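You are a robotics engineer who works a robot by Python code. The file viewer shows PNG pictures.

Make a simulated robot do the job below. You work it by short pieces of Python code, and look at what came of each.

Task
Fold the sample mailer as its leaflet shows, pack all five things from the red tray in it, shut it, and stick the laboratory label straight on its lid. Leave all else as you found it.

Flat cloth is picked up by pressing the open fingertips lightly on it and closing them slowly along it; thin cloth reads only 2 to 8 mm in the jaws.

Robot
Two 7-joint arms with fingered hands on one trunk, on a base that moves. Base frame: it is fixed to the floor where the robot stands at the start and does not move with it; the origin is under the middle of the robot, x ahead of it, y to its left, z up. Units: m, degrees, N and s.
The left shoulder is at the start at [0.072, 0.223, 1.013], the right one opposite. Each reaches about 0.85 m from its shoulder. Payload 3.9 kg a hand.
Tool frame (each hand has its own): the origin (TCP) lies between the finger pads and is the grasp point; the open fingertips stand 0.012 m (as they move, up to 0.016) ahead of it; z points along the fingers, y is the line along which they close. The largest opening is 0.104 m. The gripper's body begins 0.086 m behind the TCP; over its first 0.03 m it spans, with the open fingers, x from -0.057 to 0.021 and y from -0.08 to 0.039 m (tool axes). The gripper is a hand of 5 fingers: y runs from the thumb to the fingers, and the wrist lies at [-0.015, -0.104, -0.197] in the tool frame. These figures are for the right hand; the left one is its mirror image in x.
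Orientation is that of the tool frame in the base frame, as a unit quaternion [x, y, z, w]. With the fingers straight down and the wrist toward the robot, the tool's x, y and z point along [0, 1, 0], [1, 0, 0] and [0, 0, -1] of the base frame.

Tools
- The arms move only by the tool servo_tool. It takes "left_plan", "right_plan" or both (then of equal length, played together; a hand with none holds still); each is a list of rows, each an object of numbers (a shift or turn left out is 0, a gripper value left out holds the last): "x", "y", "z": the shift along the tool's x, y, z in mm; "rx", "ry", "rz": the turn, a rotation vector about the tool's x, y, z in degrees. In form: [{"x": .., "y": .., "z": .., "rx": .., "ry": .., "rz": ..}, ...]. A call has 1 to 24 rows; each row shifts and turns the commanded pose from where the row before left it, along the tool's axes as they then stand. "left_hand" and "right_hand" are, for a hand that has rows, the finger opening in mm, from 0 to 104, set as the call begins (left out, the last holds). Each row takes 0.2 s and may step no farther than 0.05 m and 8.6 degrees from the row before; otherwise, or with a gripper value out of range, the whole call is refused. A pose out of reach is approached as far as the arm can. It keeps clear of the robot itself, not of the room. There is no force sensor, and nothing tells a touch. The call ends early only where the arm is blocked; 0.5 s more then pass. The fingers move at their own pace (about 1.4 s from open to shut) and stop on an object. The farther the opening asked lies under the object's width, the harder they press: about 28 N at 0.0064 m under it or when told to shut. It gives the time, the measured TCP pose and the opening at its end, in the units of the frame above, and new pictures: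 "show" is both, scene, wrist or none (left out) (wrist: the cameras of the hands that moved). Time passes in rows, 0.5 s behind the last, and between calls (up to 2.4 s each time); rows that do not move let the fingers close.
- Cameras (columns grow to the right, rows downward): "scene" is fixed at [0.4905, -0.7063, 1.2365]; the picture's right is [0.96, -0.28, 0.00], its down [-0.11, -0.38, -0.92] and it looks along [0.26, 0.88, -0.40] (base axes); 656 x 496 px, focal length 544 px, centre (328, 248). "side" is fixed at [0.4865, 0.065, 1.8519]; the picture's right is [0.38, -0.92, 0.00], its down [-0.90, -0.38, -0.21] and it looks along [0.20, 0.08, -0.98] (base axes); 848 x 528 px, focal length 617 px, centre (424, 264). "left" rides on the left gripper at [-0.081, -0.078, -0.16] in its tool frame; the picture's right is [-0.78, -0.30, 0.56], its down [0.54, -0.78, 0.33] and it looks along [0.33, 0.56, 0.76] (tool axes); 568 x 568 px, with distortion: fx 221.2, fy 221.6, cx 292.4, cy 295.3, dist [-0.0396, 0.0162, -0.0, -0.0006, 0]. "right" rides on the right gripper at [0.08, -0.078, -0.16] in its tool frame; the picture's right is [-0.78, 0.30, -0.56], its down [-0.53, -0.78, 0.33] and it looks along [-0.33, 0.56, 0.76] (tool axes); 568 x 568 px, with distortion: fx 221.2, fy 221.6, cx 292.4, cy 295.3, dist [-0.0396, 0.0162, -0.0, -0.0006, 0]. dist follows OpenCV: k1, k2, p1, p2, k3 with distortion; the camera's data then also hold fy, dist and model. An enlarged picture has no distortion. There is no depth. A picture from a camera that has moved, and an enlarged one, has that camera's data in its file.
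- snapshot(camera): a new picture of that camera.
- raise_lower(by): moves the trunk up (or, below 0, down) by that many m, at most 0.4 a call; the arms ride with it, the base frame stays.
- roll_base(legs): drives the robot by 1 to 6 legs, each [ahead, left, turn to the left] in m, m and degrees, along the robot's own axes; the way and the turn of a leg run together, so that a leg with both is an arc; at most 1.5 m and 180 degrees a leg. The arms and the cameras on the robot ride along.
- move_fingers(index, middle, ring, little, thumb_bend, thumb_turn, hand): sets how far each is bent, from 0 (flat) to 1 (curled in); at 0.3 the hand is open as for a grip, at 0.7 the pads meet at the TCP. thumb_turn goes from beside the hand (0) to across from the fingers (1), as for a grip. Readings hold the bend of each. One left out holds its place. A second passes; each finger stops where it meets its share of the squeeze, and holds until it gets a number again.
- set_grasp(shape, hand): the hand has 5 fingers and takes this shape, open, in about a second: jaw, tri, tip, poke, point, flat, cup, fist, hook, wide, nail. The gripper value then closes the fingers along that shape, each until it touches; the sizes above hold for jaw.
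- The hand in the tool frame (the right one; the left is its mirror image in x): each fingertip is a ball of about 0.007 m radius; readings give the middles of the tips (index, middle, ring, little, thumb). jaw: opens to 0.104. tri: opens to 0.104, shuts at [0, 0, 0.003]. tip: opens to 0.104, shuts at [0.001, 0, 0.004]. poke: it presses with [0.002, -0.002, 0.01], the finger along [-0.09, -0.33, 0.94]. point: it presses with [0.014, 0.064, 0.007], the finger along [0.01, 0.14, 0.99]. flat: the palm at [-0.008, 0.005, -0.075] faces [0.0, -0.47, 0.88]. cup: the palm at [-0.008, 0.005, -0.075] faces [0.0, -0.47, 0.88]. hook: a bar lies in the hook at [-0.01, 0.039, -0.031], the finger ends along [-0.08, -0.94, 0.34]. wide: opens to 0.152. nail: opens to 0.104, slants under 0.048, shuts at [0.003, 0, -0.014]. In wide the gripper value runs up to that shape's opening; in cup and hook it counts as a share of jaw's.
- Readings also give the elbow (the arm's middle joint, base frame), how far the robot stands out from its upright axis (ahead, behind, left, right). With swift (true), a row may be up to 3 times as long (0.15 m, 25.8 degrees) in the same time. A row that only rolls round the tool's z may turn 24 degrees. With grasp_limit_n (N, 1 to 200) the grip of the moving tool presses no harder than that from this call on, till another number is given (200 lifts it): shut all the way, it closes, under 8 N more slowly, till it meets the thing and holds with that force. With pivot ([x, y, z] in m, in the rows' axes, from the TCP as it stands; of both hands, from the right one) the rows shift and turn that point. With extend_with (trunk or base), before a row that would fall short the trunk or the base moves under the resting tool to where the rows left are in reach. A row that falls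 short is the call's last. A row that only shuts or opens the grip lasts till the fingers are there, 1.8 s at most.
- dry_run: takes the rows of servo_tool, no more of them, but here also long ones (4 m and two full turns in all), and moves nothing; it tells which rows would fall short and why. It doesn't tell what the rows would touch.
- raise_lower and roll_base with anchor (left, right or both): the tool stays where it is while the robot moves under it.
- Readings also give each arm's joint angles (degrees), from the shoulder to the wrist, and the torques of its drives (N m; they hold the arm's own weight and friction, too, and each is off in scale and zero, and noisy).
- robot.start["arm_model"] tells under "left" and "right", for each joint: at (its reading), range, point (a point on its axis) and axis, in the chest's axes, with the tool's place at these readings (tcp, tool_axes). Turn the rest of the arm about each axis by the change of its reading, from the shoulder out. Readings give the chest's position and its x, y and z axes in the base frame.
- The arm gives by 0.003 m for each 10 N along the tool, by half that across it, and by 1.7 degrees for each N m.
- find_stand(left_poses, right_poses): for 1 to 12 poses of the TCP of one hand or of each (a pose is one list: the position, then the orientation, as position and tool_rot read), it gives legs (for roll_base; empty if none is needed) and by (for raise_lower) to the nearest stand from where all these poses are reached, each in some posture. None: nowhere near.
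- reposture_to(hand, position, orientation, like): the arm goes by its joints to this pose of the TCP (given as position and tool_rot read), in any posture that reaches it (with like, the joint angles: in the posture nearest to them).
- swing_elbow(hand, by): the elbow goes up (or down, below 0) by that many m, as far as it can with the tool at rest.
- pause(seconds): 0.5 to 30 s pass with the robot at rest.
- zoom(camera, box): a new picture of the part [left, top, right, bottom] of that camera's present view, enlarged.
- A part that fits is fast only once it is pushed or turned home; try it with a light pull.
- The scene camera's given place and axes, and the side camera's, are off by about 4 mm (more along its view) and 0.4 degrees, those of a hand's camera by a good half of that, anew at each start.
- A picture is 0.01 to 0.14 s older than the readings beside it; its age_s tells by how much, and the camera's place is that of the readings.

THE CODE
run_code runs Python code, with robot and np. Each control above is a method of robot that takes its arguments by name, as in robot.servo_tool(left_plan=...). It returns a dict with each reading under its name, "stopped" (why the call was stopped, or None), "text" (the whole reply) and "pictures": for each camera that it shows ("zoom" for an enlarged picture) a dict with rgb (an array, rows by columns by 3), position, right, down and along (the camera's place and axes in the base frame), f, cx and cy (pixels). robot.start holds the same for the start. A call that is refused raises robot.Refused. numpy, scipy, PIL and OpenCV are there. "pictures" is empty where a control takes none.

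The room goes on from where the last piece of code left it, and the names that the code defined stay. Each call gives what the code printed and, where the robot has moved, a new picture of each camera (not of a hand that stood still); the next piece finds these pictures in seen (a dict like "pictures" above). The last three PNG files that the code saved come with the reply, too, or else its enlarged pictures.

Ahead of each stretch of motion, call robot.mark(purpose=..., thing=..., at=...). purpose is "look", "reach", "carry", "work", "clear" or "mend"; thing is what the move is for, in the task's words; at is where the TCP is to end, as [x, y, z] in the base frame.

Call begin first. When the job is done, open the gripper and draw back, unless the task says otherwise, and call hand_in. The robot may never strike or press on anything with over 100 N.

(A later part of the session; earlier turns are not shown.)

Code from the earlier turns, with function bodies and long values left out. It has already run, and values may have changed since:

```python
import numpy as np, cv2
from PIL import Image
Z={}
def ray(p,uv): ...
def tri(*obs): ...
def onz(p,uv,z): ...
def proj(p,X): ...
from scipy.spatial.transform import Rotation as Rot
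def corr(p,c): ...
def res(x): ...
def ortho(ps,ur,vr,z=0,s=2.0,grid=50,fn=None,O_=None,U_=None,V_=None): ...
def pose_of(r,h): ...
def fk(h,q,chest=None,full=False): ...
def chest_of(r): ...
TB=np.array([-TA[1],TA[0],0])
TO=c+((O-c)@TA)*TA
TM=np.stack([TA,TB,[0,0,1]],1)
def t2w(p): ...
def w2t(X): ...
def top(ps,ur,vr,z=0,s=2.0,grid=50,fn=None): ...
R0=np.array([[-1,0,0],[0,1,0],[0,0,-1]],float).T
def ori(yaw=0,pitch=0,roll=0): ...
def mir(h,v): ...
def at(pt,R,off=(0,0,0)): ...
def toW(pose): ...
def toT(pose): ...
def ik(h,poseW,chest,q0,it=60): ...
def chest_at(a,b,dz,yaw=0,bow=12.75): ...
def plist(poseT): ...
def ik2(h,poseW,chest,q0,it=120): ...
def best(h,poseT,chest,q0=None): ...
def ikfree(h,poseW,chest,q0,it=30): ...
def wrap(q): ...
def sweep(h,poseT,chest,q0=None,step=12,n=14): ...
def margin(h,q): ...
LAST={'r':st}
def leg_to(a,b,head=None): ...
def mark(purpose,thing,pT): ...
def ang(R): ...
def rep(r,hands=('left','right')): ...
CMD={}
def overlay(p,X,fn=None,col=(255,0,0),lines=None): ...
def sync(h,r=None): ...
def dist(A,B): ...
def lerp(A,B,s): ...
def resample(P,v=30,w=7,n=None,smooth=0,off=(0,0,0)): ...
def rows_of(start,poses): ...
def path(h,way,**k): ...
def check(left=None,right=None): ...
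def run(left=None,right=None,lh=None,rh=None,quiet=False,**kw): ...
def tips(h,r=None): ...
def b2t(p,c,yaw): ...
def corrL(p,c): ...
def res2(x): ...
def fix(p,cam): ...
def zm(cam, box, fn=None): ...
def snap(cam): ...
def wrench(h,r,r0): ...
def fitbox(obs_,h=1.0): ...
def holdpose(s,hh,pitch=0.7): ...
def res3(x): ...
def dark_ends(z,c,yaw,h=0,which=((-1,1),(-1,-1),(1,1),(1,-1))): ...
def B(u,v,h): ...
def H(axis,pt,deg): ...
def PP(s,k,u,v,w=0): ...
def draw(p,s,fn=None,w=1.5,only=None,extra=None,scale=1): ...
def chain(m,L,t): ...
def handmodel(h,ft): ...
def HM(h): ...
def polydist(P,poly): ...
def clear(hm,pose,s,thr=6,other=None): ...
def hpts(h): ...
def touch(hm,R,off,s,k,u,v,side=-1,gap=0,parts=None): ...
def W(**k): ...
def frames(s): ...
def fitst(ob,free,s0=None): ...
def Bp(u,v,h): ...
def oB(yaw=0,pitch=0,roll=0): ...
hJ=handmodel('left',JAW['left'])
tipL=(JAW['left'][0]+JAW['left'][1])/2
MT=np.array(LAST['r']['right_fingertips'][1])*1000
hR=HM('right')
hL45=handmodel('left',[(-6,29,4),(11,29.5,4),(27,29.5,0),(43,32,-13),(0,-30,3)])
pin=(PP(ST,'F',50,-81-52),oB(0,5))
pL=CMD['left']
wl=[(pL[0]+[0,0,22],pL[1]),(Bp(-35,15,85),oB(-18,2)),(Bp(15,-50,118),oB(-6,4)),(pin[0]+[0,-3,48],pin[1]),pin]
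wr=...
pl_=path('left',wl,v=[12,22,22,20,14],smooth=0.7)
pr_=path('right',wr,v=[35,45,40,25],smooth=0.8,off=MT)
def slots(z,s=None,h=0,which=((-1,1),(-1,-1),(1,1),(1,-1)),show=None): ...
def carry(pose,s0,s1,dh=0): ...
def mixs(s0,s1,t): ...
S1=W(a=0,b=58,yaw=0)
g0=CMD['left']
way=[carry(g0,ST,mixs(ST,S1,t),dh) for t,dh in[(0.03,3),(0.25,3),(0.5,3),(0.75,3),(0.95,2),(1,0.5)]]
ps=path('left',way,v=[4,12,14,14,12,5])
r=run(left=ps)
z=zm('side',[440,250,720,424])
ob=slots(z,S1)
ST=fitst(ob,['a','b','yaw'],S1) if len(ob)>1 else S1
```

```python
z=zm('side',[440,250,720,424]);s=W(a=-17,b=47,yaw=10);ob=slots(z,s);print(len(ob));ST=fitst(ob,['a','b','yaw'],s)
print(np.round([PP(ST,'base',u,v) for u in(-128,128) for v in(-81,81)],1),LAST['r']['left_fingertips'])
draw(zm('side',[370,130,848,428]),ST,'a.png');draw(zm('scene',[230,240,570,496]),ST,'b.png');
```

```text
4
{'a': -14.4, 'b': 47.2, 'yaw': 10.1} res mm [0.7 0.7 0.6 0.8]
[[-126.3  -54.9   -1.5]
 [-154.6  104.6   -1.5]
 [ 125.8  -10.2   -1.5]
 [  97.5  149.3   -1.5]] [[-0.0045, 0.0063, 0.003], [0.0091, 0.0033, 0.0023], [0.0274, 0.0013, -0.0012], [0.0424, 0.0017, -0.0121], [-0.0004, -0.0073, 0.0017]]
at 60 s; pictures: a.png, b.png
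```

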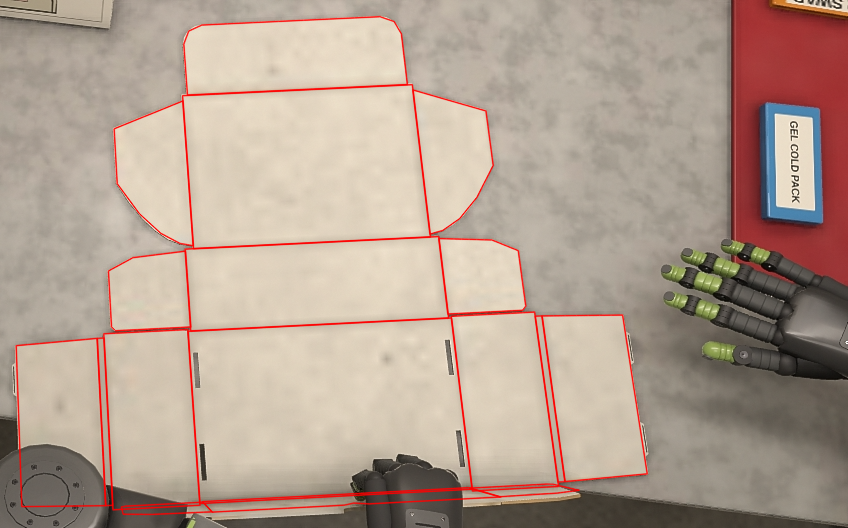

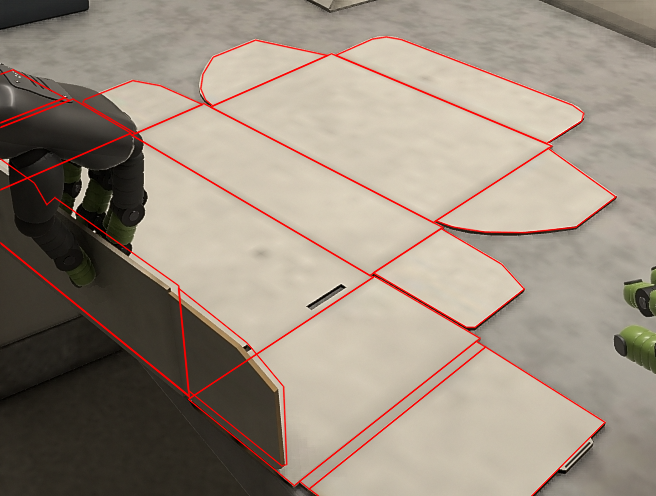

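```python
g0=CMD['left'];S0_=dict(ST)
def tl(t): 
    p,R=carry(g0,S0_,{**S0_,'tilt':t});return p+R[:,1]*min(4,t*1.0)+[0,0,-min(1.5,t*.4)],R
way=[tl(t) for t in(3,6,9,12)]
ps=path('left',way,v=3,w=2);print(len(ps),np.round(way[-1][0]));check(left=ps)
mark('work','sample mailer',way[-1][0])
r=run(left=ps)
Z['a2']=zm('scene',[280,190,640,462]);Z['a3']=zm('side',[400,110,800,400])
draw(Z['a2'],W(tilt=12),'b.png');draw(Z['a3'],W(tilt=12),'a.png');
```

```text
6 [ 50. -36.  43.]
left every row is in reach
left 
t 61.4 stopped: None
left [ 49.6 -38.8  45.1] [-2.  17.   0.5]  meas-cmd [-0.2 -2.5  2. ] rot [ 0.   0.2 -0.4] fk-meas [ 0.2 -0.2  2.1] open 0.0 
   q [60.8, 8.1, -99.1, 121.3, 2.8, -111.1, 98.5] tq [11.01, -1.66, 4.35, 2.36, -0.39, 0.21, 0.11] elbow [-251.  -88.  188.]
at 61 s; pictures: scene, left, side, b.png, a.png
```

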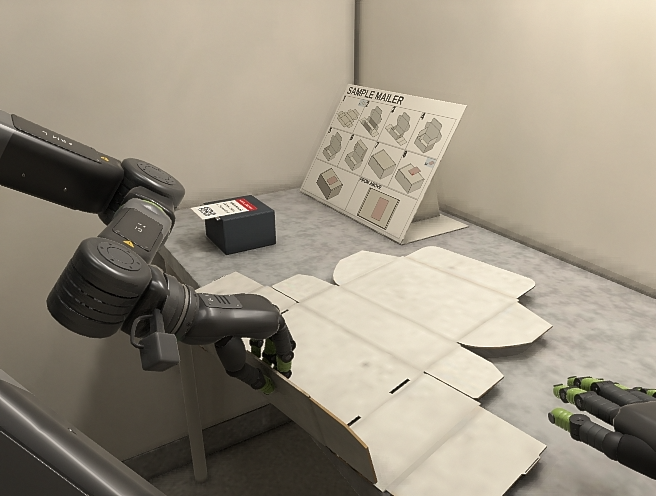

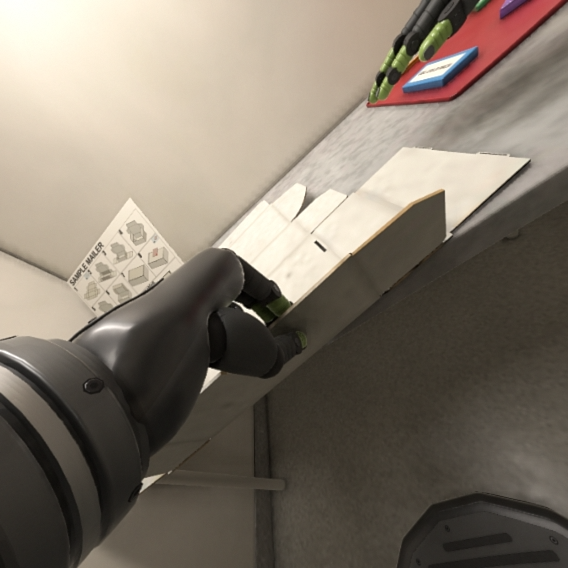

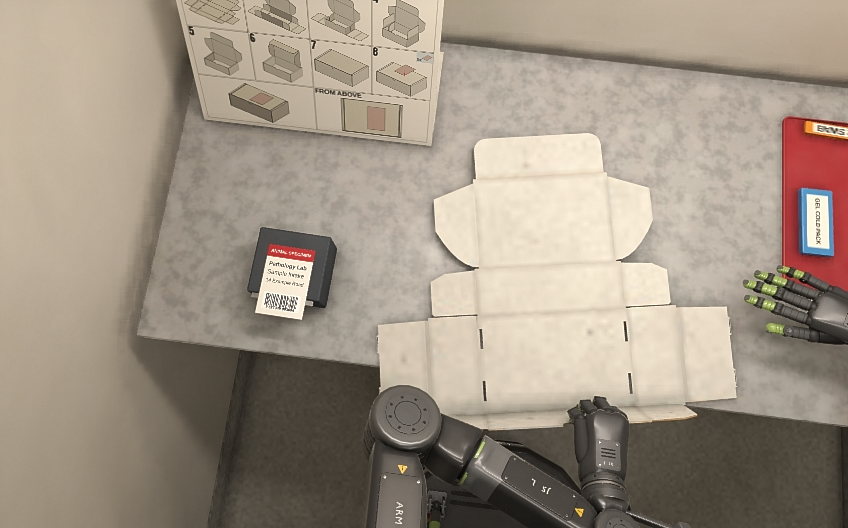

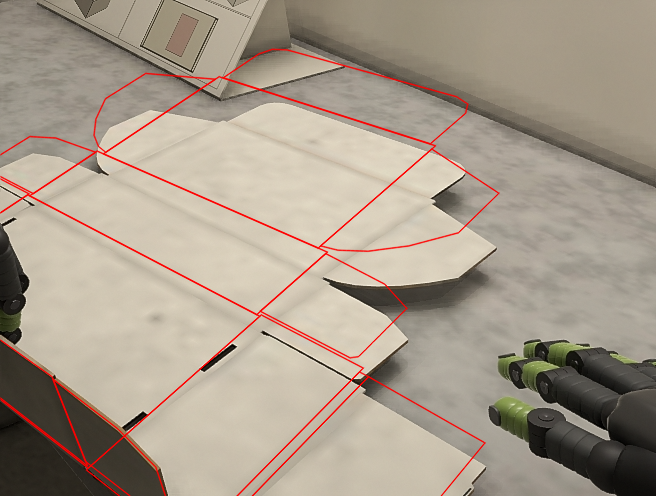

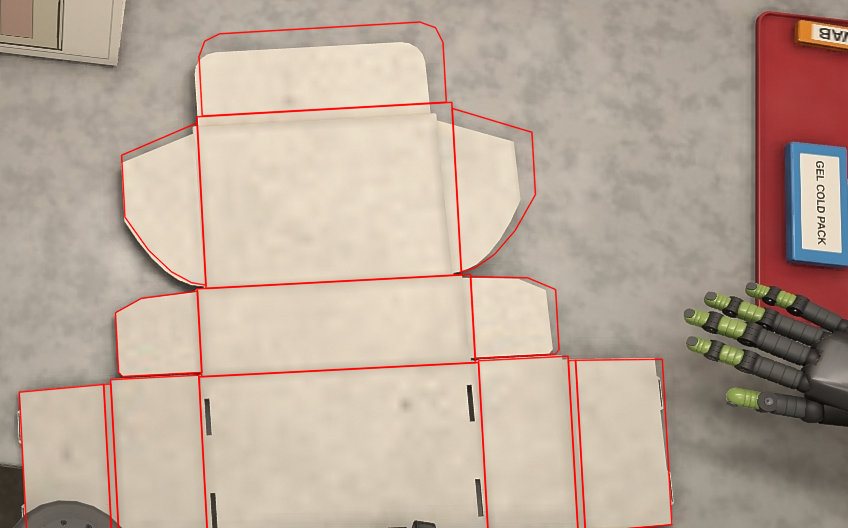

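```python
a2,a3=Z['a2'],Z['a3']
ob=[(a2,(234,345),'base',(121.5,59.7)),(a3,(469,385),'base',(121.5,59.7)),(a3,(480,516),'base',(121.5,-59.7)),(a3,(207,399),'base',(-121.5,59.7)),
(a2,(496,248),'LR',(188.2,289)),(a3,(514,141),'LR',(188.2,289)),(a2,(408,340),'BR',(201.6,144)),(a3,(546,289),'BR',(201.6,144)),(a2,(150,110),'LL',(-188.2,289)),(a3,(122,162),'LL',(-188.2,289)),
(a2,(435,202),'L',(117,320.6)),(a3,(436,113),'L',(117,320.6)),(a2,(486,466),'IR',(294.3,75.4)),(a2,(57,376),'F',(125.3,-162)),(a2,(136,441),'FR',(201.6,-144))]
s=fitst(ob[:-1],['a','b','yaw','tilt','B','L','SR','F'],W(tilt=7))
print(np.round([PP(s,'L',108,v) for v in(165,200,240,300)],1),np.round(PP(s,'LR',188,240)),np.round(PP(s,'BR',200,140)))
draw(a2,s,'b.png');
```

```text
{'a': -13.2, 'b': 47.8, 'yaw': 10.1, 'tilt': 5.7, 'B': -2.1, 'L': -1.2, 'SR': 0.2, 'F': 79.5} res mm [1.1 0.6 1.1 1.1 0.4 1.1 0.5 1.1 0.7 0.7 1.1 1.4 0.2 0.4]
[[ 64.3 228.1  18. ]
 [ 58.2 262.5  19.4]
 [ 51.2 301.9  21. ]
 [ 40.8 360.9  23.5]] [130. 316.  22.] [159. 219.  18.]
at 61 s; pictures: b.png
```

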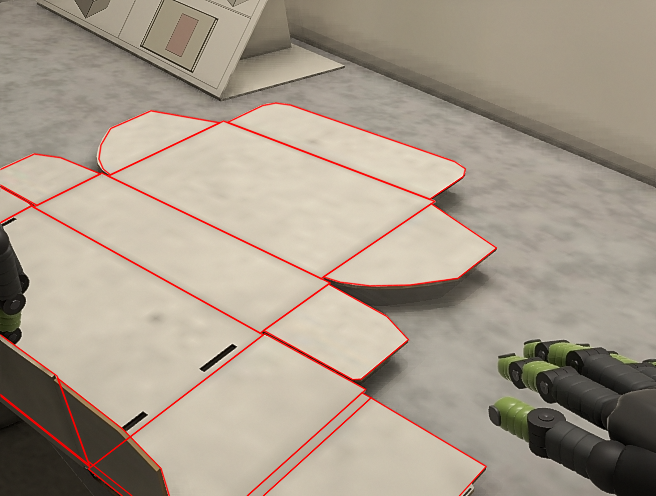

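```python
p,R=CMD['left']
mark('work','sample mailer',p+[0,-5,-4.5])
r=run(left=path('left',[(p+[0,-5,-4.5],R)],v=2))
Z['a2']=zm('scene',[280,190,640,462]);Z['a3']=zm('side',[400,110,800,400])
s['tilt']=13
draw(Z['a2'],s,'b.png');draw(Z['a3'],s,'a.png');
```

```text
t 62.8 stopped: None
left [ 50.8 -42.1  42.2] [-1.9 17.2  0.3]  meas-cmd [ 0.9 -0.7  3.6] rot [ 0.2 -0.  -0.2] fk-meas [-1.  -1.9  0.5] open 0.0 
   q [60.1, 8.0, -100.0, 121.5, 1.7, -111.4, 99.1] tq [10.17, -0.93, 4.1, 2.26, -0.1, -0.17, -0.05] elbow [-253.  -89.  184.]
at 63 s; pictures: scene, left, side, b.png, a.png
```

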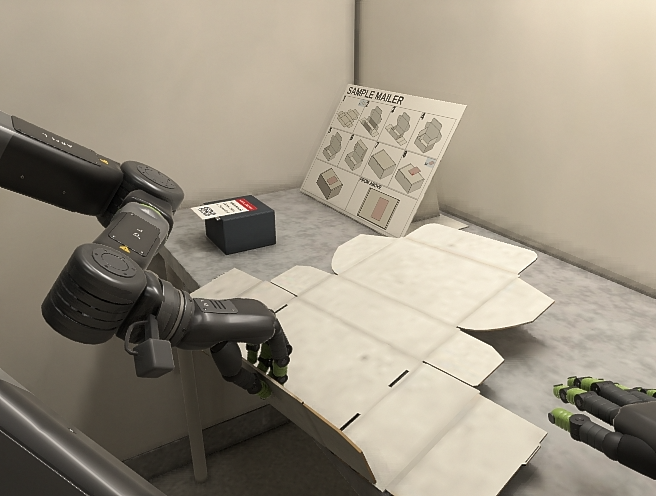

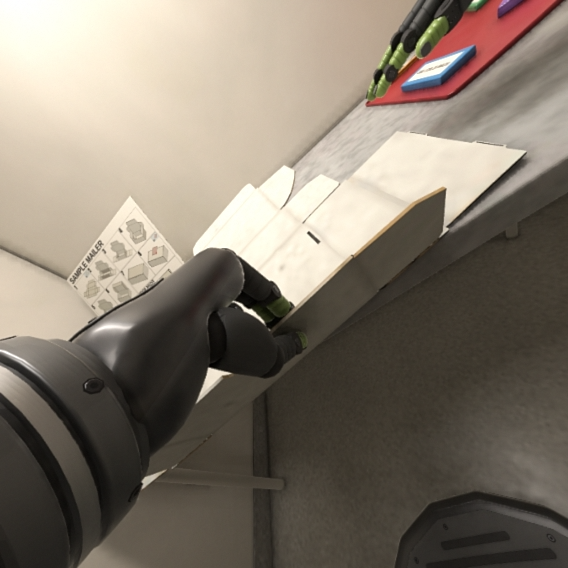

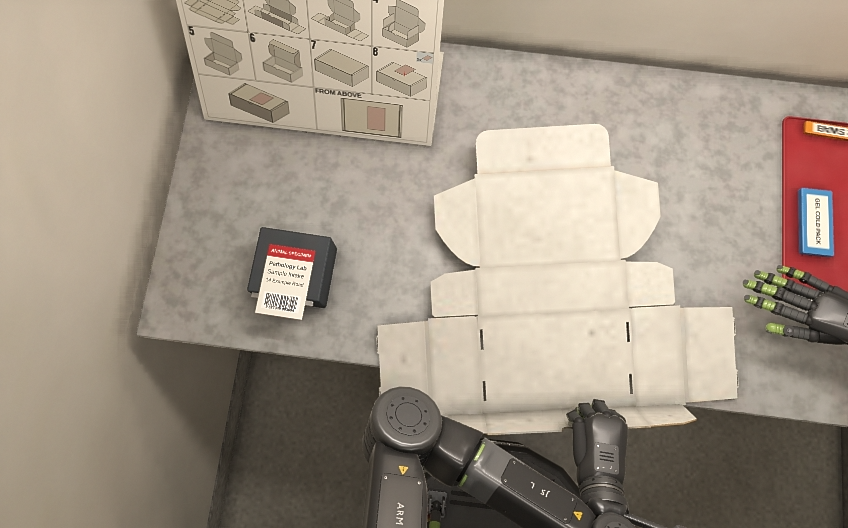

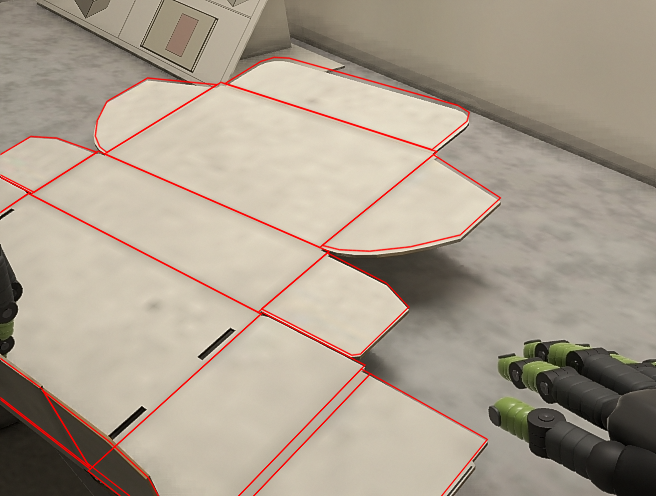

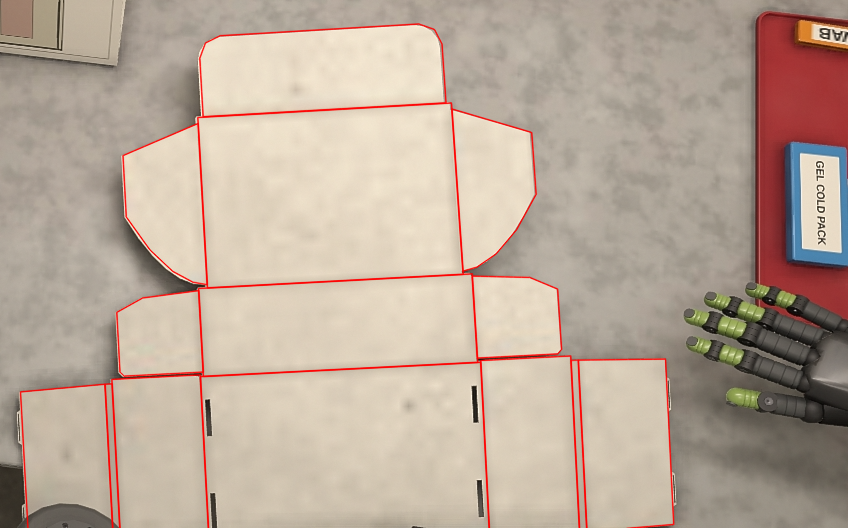

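```python
s['tilt']=12.6;ST=dict(s)
hR=HM('right');FTR=np.array(LAST['r']['right_fingertips'])*1000;IT=FTR[0];MT=FTR[1];print(FTR)
ch=chest_of(LAST['r']);q=np.array(LAST['r']['right_joint angles'])
ins=[at((215,265,38),ori(72,22),MT),at((140,272,27),ori(76,24),MT),at((52,282,27),ori(78,24),MT)]
for p in ins:
    m,q,el=best('right',p,ch,q);print(np.round(p[0]+p[1]@MT),clear(hR,p,ST,thr=14),m,q,el)
SB=W(tilt=0,b=ST['b']+20,B=0,L=0,F=83)
hold=at(b2t((55,-20,7.5),(SB['a'],SB['b']),SB['yaw']),ori(SB['yaw'],0),tipL);oL=(hJ,hold)
wayB=[]
for al,La,rho,ya,pi,ro in[(10,5,140,70,24,0),(25,10,135,74,22,0),(40,12,120,80,18,4),(55,10,100,86,12,8),(70,4,80,92,5,10),(85,0,66,98,-2,10),(100,0,62,100,-8,10),(115,0,62,100,-12,10),(132,0,62,100,-16,10)]:
    s_={**SB,'B':al,'L':La};k='L' if rho>81 else 'B'
    p=touch(hR,ori(ya+SB['yaw'],pi,ro),IT,s_,k,100,81+rho,parts=['idxT','midT']);wayB.append(p)
    m,q,el=best('right',p,ch,q);print(al,np.round(p[0]+p[1]@IT),clear(hR,p,s_,other=oL),clear(hJ,hold,s_,thr=10),m,q)
```

```text
[[ 12.3  96.4 -24.2]
 [ -9.9 105.4 -19.4]
 [-32.4  98.  -23.9]
 [-55.   75.3 -36.2]
 [ 40.2  56.3 -46.2]]
[215. 265.  38.] [] -99 [  68.   22.  -25.    2.   93.  -84. -110.] [349. -90. 233.]
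[140. 272.  27.] [] -99 [  68.   16.  -25.    2.   93.  -82. -111.] [314. -81. 223.]
[ 52. 282.  27.] ['B:thT 10', 'L:midM 11', 'BR:thB 0', 'LR:midP -2'] -99 [  68.    8.  -26.    2.   93.  -76. -108.] [270. -71. 222.]
10 [ 47. 303.  15.] ['L:idxM -0', 'LR:midP -10'] ['base:midT 0', 'F:thB 7', 'table:midT 3'] -99 [  69.    6.  -27.    2.   92.  -77. -108.]
25 [ 49. 289.  52.] ['L:idxM -0', 'LR:midP -10'] ['base:midT 0', 'F:thB 7', 'table:midT 3'] -99 [  72.    6.  -29.    2.   90.  -81. -106.]
40 [ 54. 261.  73.] ['L:idxM -0', 'LR:idxP -10'] ['base:midT 0', 'F:thB 7', 'table:midT 3'] -99 [  76.    7.  -33.    2.   87.  -88. -103.]
55 [ 60. 229.  77.] ['L:idxM -0', 'LR:idxP -11'] ['base:midT 0', 'F:thB 7', 'table:midT 3'] -99 [  78.    6.  -38.    2.   83.  -94. -101.]
70 [ 65. 200.  71.] ['B:idxT -0', 'L:idxM -1', 'LR:idxP -2'] ['base:midT 0', 'F:thB 7', 'table:midT 3'] -99 [  80.    5.  -43.    2.   79.  -98. -102.]
85 [ 69. 179.  64.] ['B:idxT -0', 'L:idxM 3', 'BR:idxM 5', 'LR:thT -4'] ['base:midT 0', 'F:thB 7', 'table:midT 3'] -99 [  81.    2.  -48.    2.   76.  -99. -106.]
100 [ 72. 162.  61.] ['B:idxT -0', 'LR:thT -7'] ['base:midT 0', 'F:thB 7', 'table:midT 3'] -99 [  82.    0.  -52.    2.   75.  -99. -106.]
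115 [ 74. 147.  58.] ['B:idxT -0', 'LR:thT 0'] ['base:midT 0', 'F:thB 7', 'table:midT 3'] -99 [  83.   -1.  -66.    2.   86.  -98. -105.]
132 [ 77. 130.  50.] ['B:idxT -0'] ['base:midT 0', 'F:thB 7', 'T:wrist 1', 'table:midT 3'] -99 [ 170.  -23.  -61.    2.   92. -100. -172.]
at 63 s; pictures: none, as the robot has not moved
```

```python
r=LAST['r'];x,y,hd=r['robot x, y, heading'];base0=w2t([x,y,0])[:2];ch0=chest_of(r)
def chest_for(a,b,head,r=None):
    r=r or LAST['r'];x,y,hd=r['robot x, y, heading'];cp,cR=chest_of(r)
    d=np.degrees(np.arctan2(TB[1],TB[0]))+head-hd;Rz=Rot.from_euler('z',d,degrees=True).as_matrix();t=t2w([a,b,0]);t[2]=0
    return Rz@(cp-[x,y,0])+t,Rz@cR
earF=at(b2t((185,-92,45),(SB['a'],SB['b']),10),ori(60,-10),MT)
test=[('left','pinch',CMD['left']),('left','hold',hold),('right','now',CMD['right']),('right','ins',ins[2]),('right','B10',wayB[0]),('right','B55',wayB[3]),('right','B85',wayB[5]),('right','B132',wayB[-1]),('right','earF',earF)]
qs={h:np.array(r[h+'_joint angles']) for h in('left','right')}
for a,b,hd_ in[(60,-360,25),(100,-360,25),(100,-340,35),(140,-340,30),(140,-320,40),(180,-330,35)]:
    ch=chest_for(a,b,hd_);print(a,b,hd_,[(n,best(h,p,ch,qs[h])[0]) for h,n,p in test])
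```

```text
60 -360 25 [('pinch', 22), ('hold', 18), ('now', 43), ('ins', 55), ('B10', 42), ('B55', 36), ('B85', 32), ('B132', 33), ('earF', -99)]
100 -360 25 [('pinch', 18), ('hold', 25), ('now', 45), ('ins', 58), ('B10', 43), ('B55', 38), ('B85', 33), ('B132', 34), ('earF', -99)]
100 -340 35 [('pinch', 19), ('hold', 19), ('now', 34), ('ins', 61), ('B10', 56), ('B55', 43), ('B85', 36), ('B132', 35), ('earF', -99)]
140 -340 30 [('pinch', 14), ('hold', 27), ('now', 35), ('ins', 64), ('B10', 58), ('B55', 43), ('B85', 36), ('B132', 36), ('earF', -99)]
140 -320 40 [('pinch', 15), ('hold', 23), ('now', 29), ('ins', 52), ('B10', 61), ('B55', 48), ('B85', 40), ('B132', 37), ('earF', -99)]
180 -330 35 [('pinch', 12), ('hold', 30), ('now', 27), ('ins', 58), ('B10', 62), ('B55', 47), ('B85', 39), ('B132', 37), ('earF', -99)]
at 63 s; pictures: none, as the robot has not moved
```

```python
leg=leg_to(60,-365,23);print(leg)
mark('reach','back wall of the mailer',ins[2][0])
r=robot.roll_base(legs=[leg],anchor='both');rep(r);print(w2t(list(r['robot x, y, heading'][:2])+[0]),r['robot x, y, heading'])
Z['a2']=zm('scene',[280,190,640,462]);Z['a3']=zm('side',[400,110,800,400])
draw(Z['a2'],ST,'b.png');draw(Z['a3'],ST,'a.png');
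```

```text
[0.010943980245379853, -0.06294076576391726, 23.07157001923246]
t 66.5 stopped: None
left [ 48.4 -43.5  41.2] [-1.3 17.4  0.5]  meas-cmd [-1.4 -2.2  2.6] rot [0.4 0.1 0.4] fk-meas [-0.1 -0.3  1. ] open 0.0 
   q [63.1, 4.0, -105.2, 122.9, 1.9, -97.6, 91.8] tq [10.95, -2.23, 4.77, 2.19, -0.17, -0.26, -0.1] elbow [-272. -173.  195.]
right [347.2 153.4  37.1] [68.5 16.1  0. ]  meas-cmd [-2.8  0.4  0.4] rot [0.  0.1 0.5] fk-meas [-1.4 -0.8  1.2] open 0.0001 
   q [-22.7, 57.8, 28.9, 92.5, 109.2, -65.3, -68.5] tq [5.32, 13.14, 4.51, 2.92, 1.09, 0.44, -0.09] elbow [ 536. -193.  201.]
[  52.8719328 -363.3490254 -803.5      ] [0.2527, -0.2897, 39.2]
at 67 s; pictures: scene, side, b.png, a.png
```

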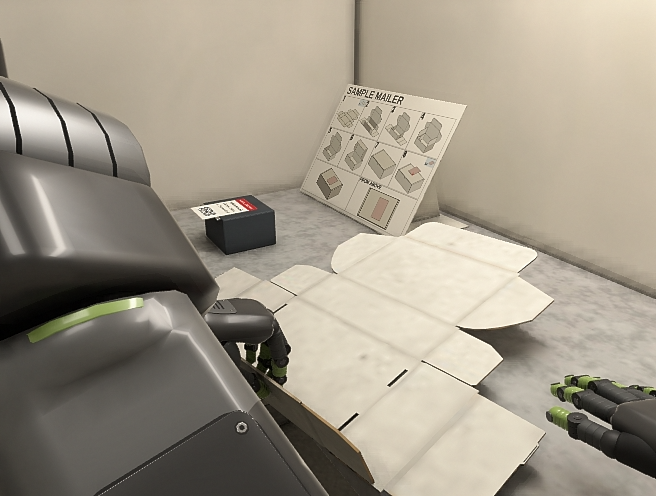

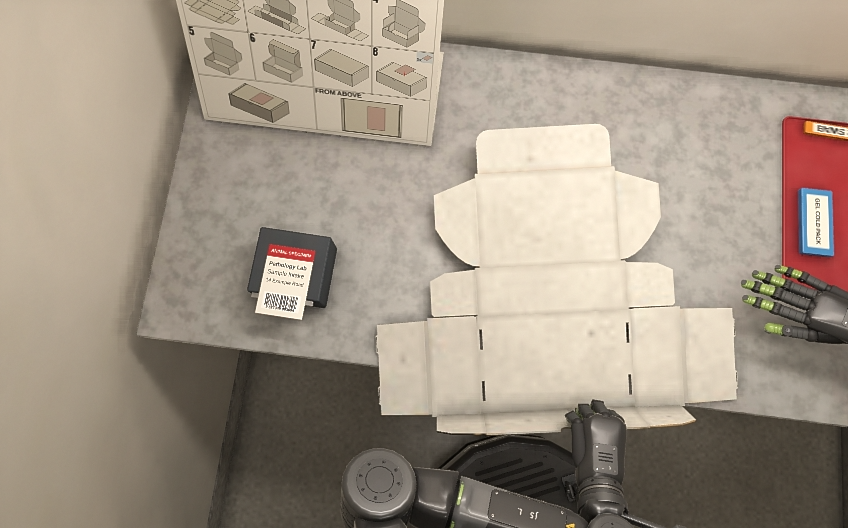

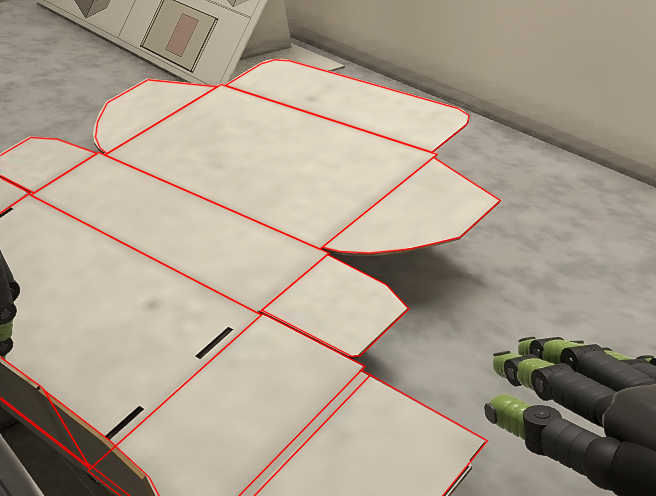

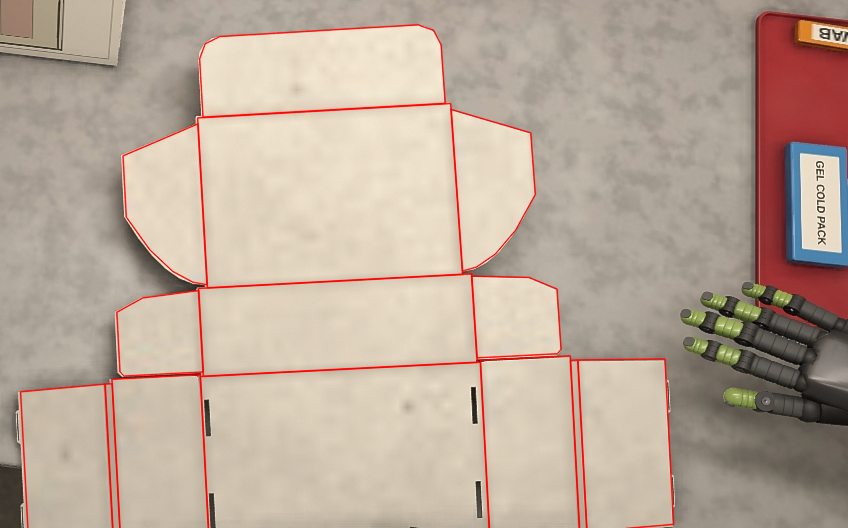

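```python
CMD['right']=(CMD['right'][0]+[-2,0,0],ori(68.3,16));CMD['left']=(CMD['left'][0]+[-1,-1.3,-0.3],ori(0.5)@R0.T@CMD['left'][1])
ins=[at((215,268,40),ori(73,22),MT),at((140,280,26),ori(77,25),MT),at((50,292,24),ori(79,25),MT)]
ps=path('right',ins,v=[25,22,18],smooth=0.7,off=MT);check(right=ps)
for p in ps: print(np.round(p[0]+p[1]@MT),clear(hR,p,ST,thr=12))
```

```text
right every row is in reach
right 
[251. 215.  73.] []
[239. 233.  62.] []
[227. 250.  51.] []
[213. 265.  42.] []
[195. 271.  36.] []
[175. 274.  32.] []
[154. 278.  29.] []
[135. 281.  26.] []
[118. 283.  26.] ['BR:thT 8']
[101. 285.  25.] ['BR:thT 8', 'LR:midM 12']
[ 84. 287.  25.] ['BR:thP 8', 'LR:midP 7']
[ 67. 290.  24.] ['BR:thP 9', 'LR:midP 5']
[ 50. 292.  24.] ['BR:thP 10', 'LR:midP 3']
at 67 s; pictures: scene, side
```

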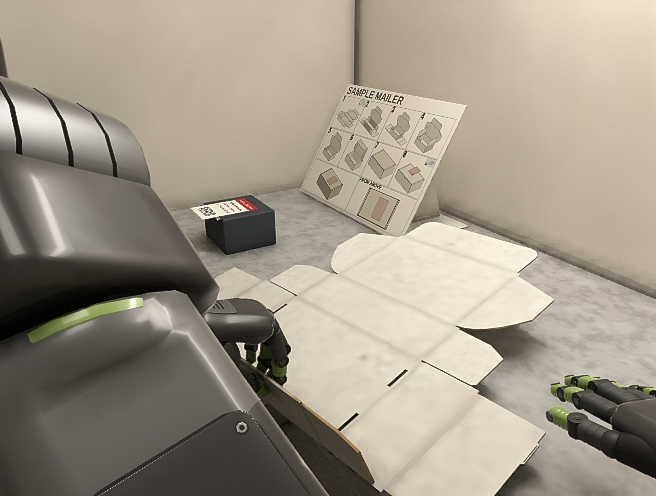

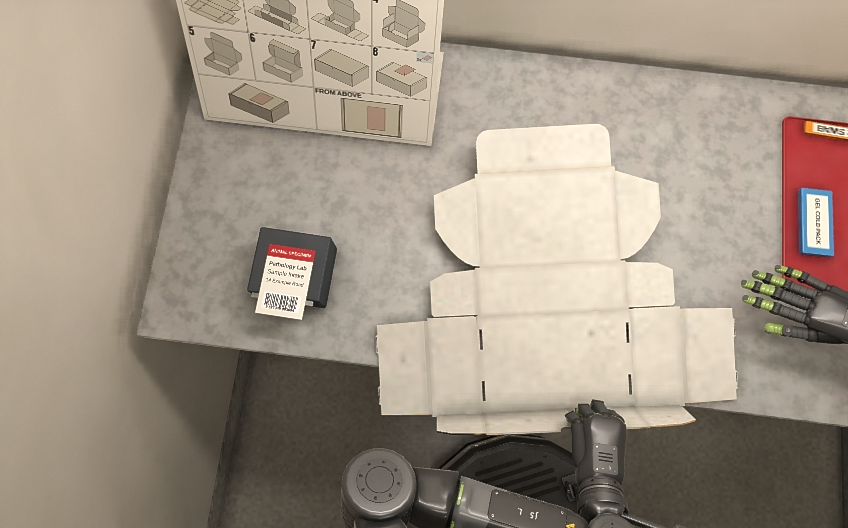

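```python
mark('reach','back wall of the mailer',ins[-1][0])
r=run(right=ps)
if not r['stopped']:
    p,R=CMD['left']
    way=[(np.array([48.5,-34,45.]),ori(0,16)),(np.array([47,-15,50.5]),ori(4,13))]
    mark('carry','sample mailer',way[-1][0])
    r=run(left=path('left',way,v=[5,7],w=3))
    s=W(tilt=9,b=ST['b']+18,F=83)
    Z['a2']=zm('scene',[280,190,640,462]);Z['a3']=zm('side',[400,150,800,440])
    draw(Z['a2'],s,'b.png');draw(Z['a3'],s,'a.png')
```

```text
t 69.6 stopped: None
right [131.2 267.1 -38.2] [79.  25.2 -0.1]  meas-cmd [-2.6  1.5 -0.1] rot [ 0.1  0.2 -0. ] fk-meas [ 0.8 -1.4  1. ] open 0.0001 
   q [30.2, 36.5, -12.4, 59.1, 99.3, -65.4, -81.4] tq [13.65, 7.02, 2.05, 5.41, 1.16, -0.13, -0.04] elbow [369. -48. 135.]
t 71.4 stopped: None
left [ 46.7 -15.2  52.3] [ 3.8 13.5 -0.1]  meas-cmd [-0.3 -0.2  1.8] rot [ 0.5 -0.1 -0.2] fk-meas [-1.2 -1.2  2.6] open 0.0 
   q [63.5, 2.2, -98.1, 118.1, 9.3, -98.7, 89.7] tq [12.71, -3.62, 6.58, 2.74, -0.94, -0.05, 0.04] elbow [-262. -165.  201.]
at 71 s; pictures: scene, right, left, side, b.png, a.png
```

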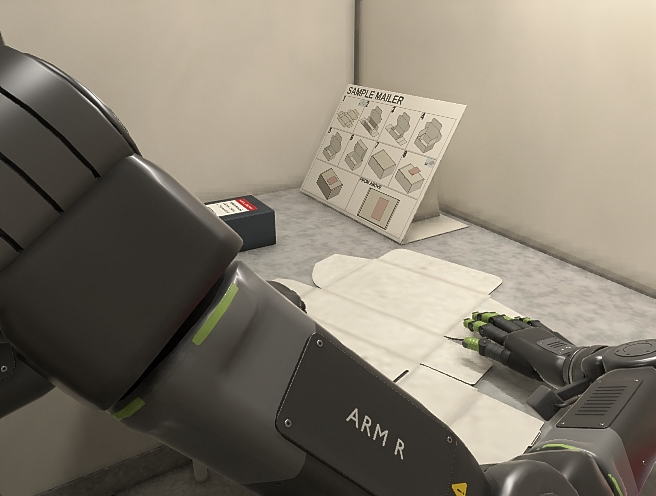

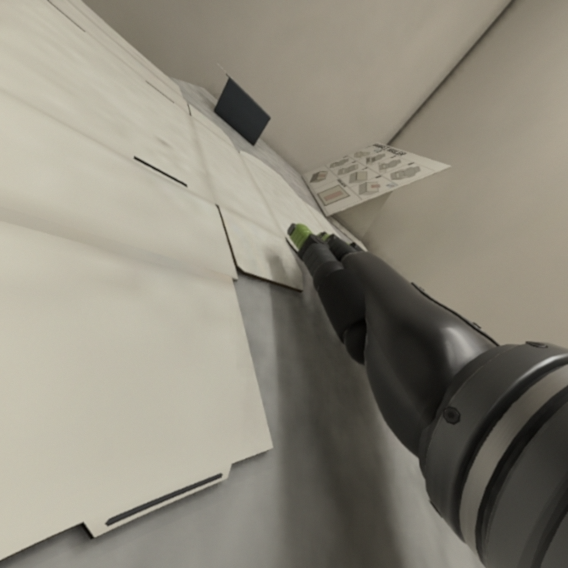

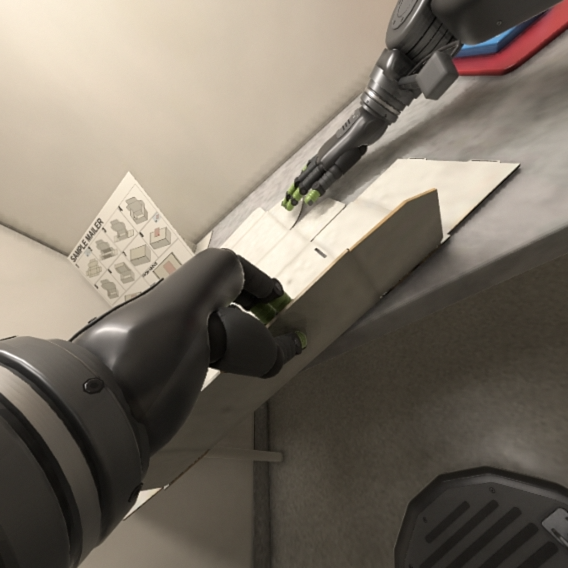

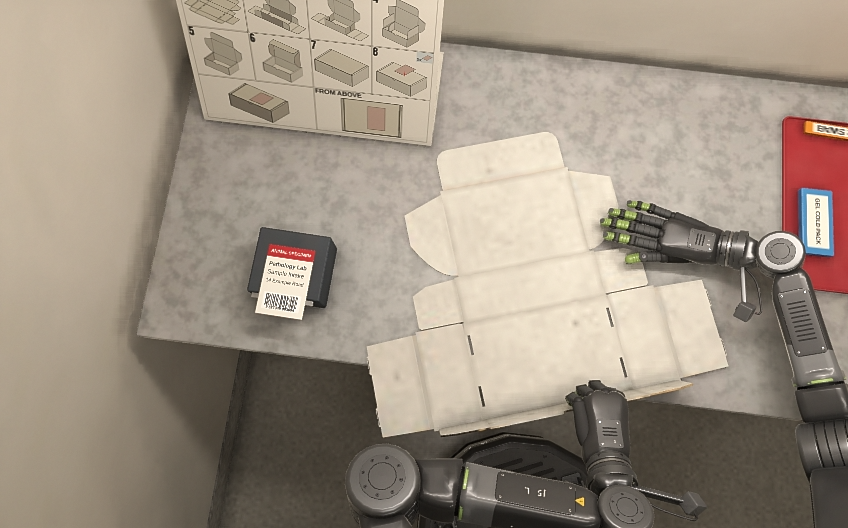

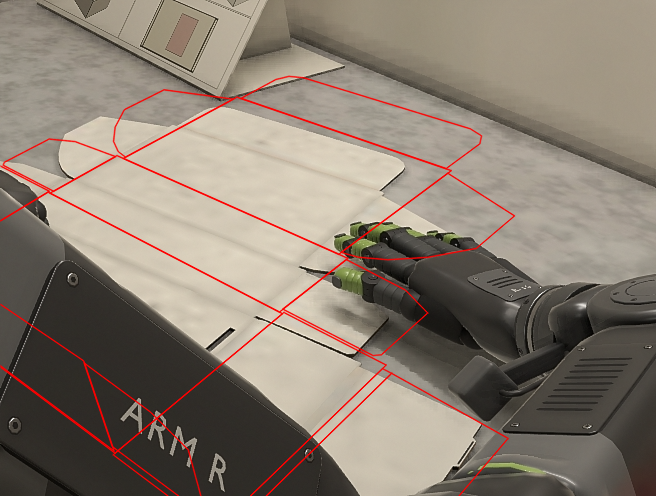

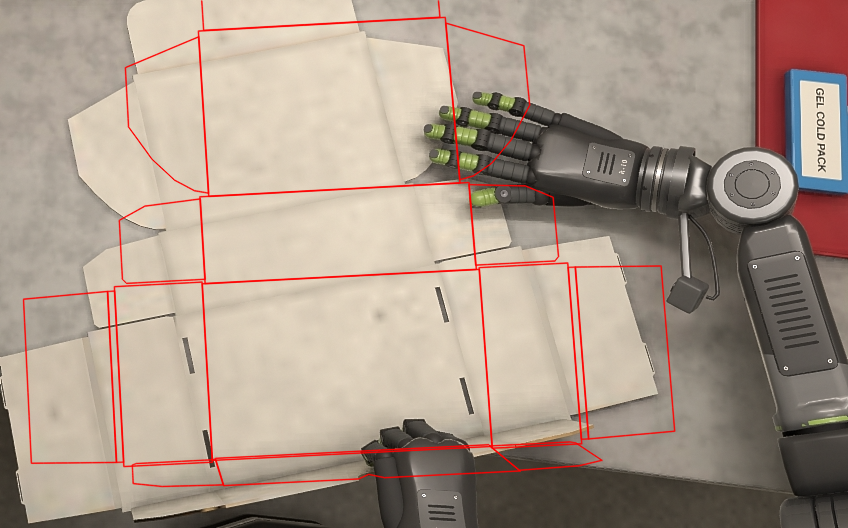

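```python
z=zm('side',[440,250,720,424]);s=W(a=-30,b=50,yaw=20,tilt=0,B=0,L=0,F=83);ob=slots(z,s);print(len(ob))
a2,a3=Z['a2'],Z['a3']
ob+=[(a2,(100,117),'LL',(-188.2,289)),(a3,(68,120),'LL',(-188.2,289)),(a2,(383,191),'L',(117,320.6)),(a3,(365,32),'L',(117,320.6)),(a2,(233,329),'base',(121.5,59.7)),(a3,(657,394),'IR',(294.3,-75.4))]
s=fitst(ob,['a','b','yaw','tilt'],s)
print(LAST['r']['chest position'],LAST['r']['right_fingertips'],LAST['r']['left_fingertips'])
def drawhand(p,h,im=None):
    im=p['rgb'].copy() if im is None else im;S,N=HM(h);X=TO+hpts(h)@TM.T/1000;uv=proj(p,X);D=(X-p['position'])@p['along']
    m=np.zeros(im.shape[:2],np.uint8)
    for (u,v),d,rr in zip(uv,D,S[:,3]):
        if d>0.02: cv2.circle(m,(int(u),int(v)),int(round(rr/1000*p['f']/d)),255,-1)
    cs,_=cv2.findContours(m,cv2.RETR_LIST,cv2.CHAIN_APPROX_NONE);cv2.drawContours(im,cs,-1,(0,80,255),1);return im
z=zm('scene',[440,290,656,453]);Image.fromarray(drawhand(z,'right')).save('a.png')
z=zm('left',[270,20,470,220]);Image.fromarray(drawhand(z,'right')).save('b.png')
z=zm('side',[580,170,848,337]);Image.fromarray(drawhand(z,'right',draw(z,s))).save('c.png')
```

```text
4
{'a': -27.6, 'b': 52.9, 'yaw': 18.5, 'tilt': 0.3} res mm [1.  0.6 0.8 0.9 0.7 0.6 0.3 0.4 0.3 1.4]
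[0.2426, -0.3045, 1.1677] [[0.0123, 0.0964, -0.0242], [-0.0099, 0.1054, -0.0194], [-0.0324, 0.098, -0.0239], [-0.055, 0.0753, -0.0362], [0.0422, 0.0562, -0.047]] [[-0.0076, 0.0071, 0.0033], [0.0111, 0.0041, 0.0042], [0.028, -0.0008, -0.0015], [0.0424, 0.0017, -0.0121], [0.0001, -0.0063, 0.0029]]
at 71 s; pictures: a.png, b.png, c.png
```

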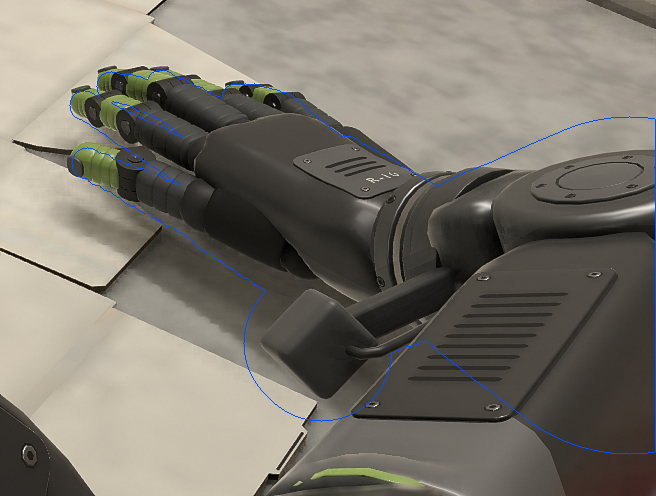

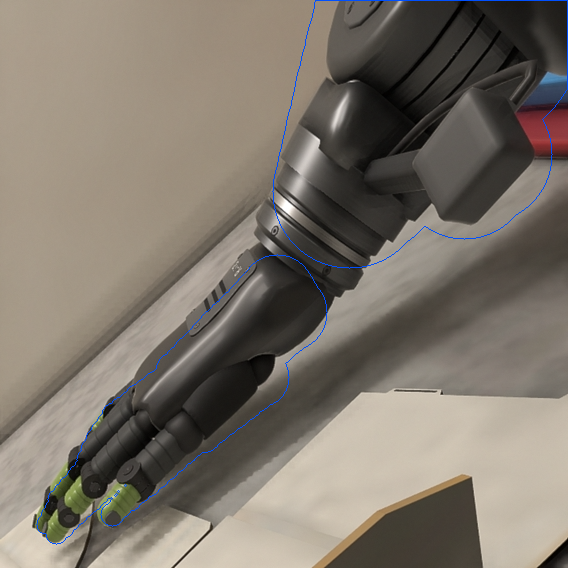

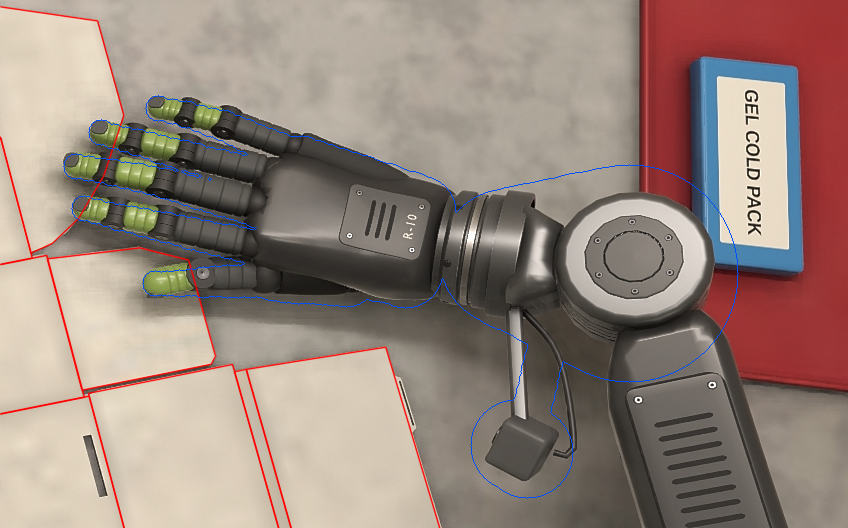

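```python
ST=dict(s);ST['tilt']=0;ST['F']=82
CMD['right']=(CMD['right'][0]+[-1.5,0.8,0],CMD['right'][1])
hR=HM('right');FTR=np.array(LAST['r']['right_fingertips'])*1000;IT=FTR[0];MT=FTR[1]
S1=W(a=0,b=51,yaw=0)
def onb(s,u,v,h): return b2t((u,v,h),(s['a'],s['b']),s['yaw'])
Rp=ori(72,2,-14);print('tip heights',np.round((FTR-IT)@Rp.T,1))
app=[at(onb(ST,190,150,45),ori(76,16,-5),IT),at(onb(ST,258,100,24),Rp,IT),at(onb(ST,260,94,2.7),Rp,IT)]
pa=path('right',app,v=[22,22,9],smooth=0.6,off=IT)
N_=12;pin_b=np.linalg.inv(frames(ST)['base'])@np.append(CMD['left'][0],1)
pr2=[at(onb(ST,260,86,2.7),Rp,IT)];pl2=[CMD['left']]
for t in np.linspace(0,1,N_+1)[1:]:
    s_=mixs(ST,S1,t);pr2.append(at(onb(s_,260,82.3,2.7),Rp,IT))
    pl2.append(((frames(s_)['base']@pin_b)[:3]+[0,0,0.7],lerp(CMD['left'],(CMD['left'][0],ori(-1,7)),t)[1]))
check(left=pl2,right=pa+pr2)
for p in pa: print(np.round(p[0]+p[1]@IT),clear(hR,p,ST,thr=5))
print(clear(hR,pr2[-1],S1,thr=12,other=(HM('left'),pl2[-1])),np.round(pr2[-1][0]+Rp@IT),np.round(pl2[-1][0]))
```

```text
tip heights [[  0.    0.    0. ]
 [ -1.7  24.3   1. ]
 [ 11.9  41.8  10.6]
 [ 39.8  52.9  27.2]
 [ 28.4 -45.2  13.5]]
left every row is in reach
left 
right every row is in reach
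right 
[ 74. 264.  32.] []
[ 94. 258.  40.] []
[114. 252.  42.] []
[134. 246.  37.] []
[154. 239.  32.] []
[174. 233.  27.] []
[186. 229.  20.] []
[188. 226.  11.] []
[189. 224.   3.] ['table:idxT -1']
['IR:idxT -2', 'table:idxT -1'] [260. 133.   3.] [ 49. -37.  51.]
at 71 s; pictures: scene, side
```

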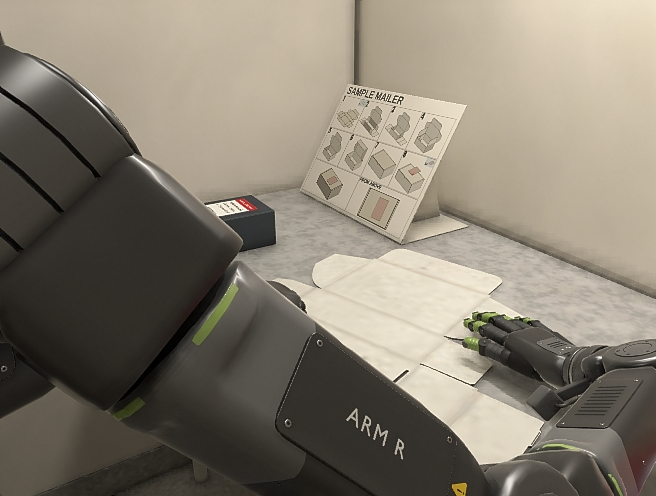

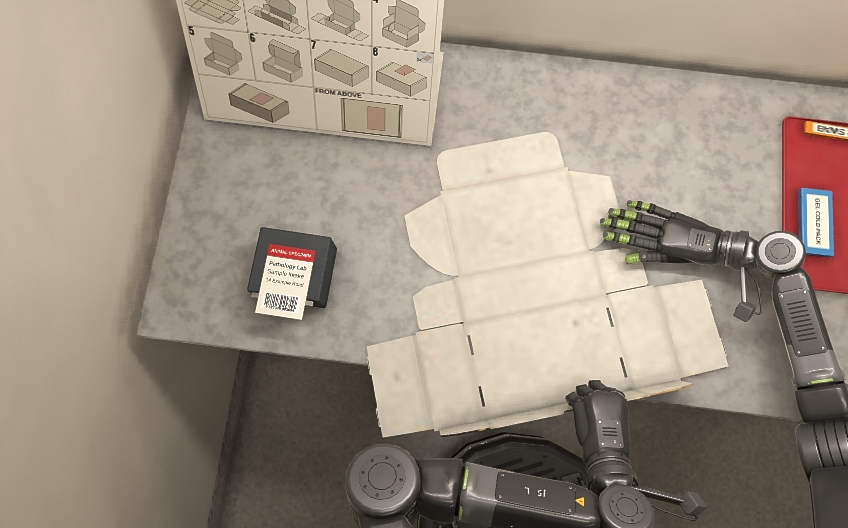

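```python
mark('mend','sample mailer',pr2[-1][0])
r=run(left=[CMD['left']]*len(pa)+pl2,right=pa+pr2)
z=zm('side',[440,250,720,424]);ob=slots(z,S1);print(len(ob));s=fitst(ob,['a','b','yaw'],S1) if len(ob)>1 else S1
draw(zm('side',[370,130,848,448]),s,'a.png');Z['a2']=zm('left',[270,130,500,360]);draw(Z['a2'],s,'b.png');
```

```text
t 77.1 stopped: None
left [ 48.3 -37.3  52. ] [-1.   7.3 -0. ]  meas-cmd [-1.  -0.3  0.8] rot [ 0.3 -0.   0. ] fk-meas [ 0.8 -0.5  2.8] open 0.0 
   q [64.4, 3.6, -96.1, 120.6, 17.0, -96.8, 86.0] tq [12.09, -2.06, 6.11, 2.94, -0.91, -0.33, 0.05] elbow [-271. -164.  201.]
right [355.4 121.3 -20.9] [ 72.3   2.6 -13.9]  meas-cmd [-1.1 -0.2  0.2] rot [0.  0.6 0.4] fk-meas [ 0.4 -1.5  2.5] open 0.0958 
   q [-38.3, 58.4, 28.6, 105.5, 91.7, -48.6, -67.5] tq [3.08, 9.2, 3.88, 2.12, 0.26, 0.18, -0.22] elbow [ 548. -225.  228.]
0
at 77 s; pictures: scene, right, left, side, a.png, b.png
```

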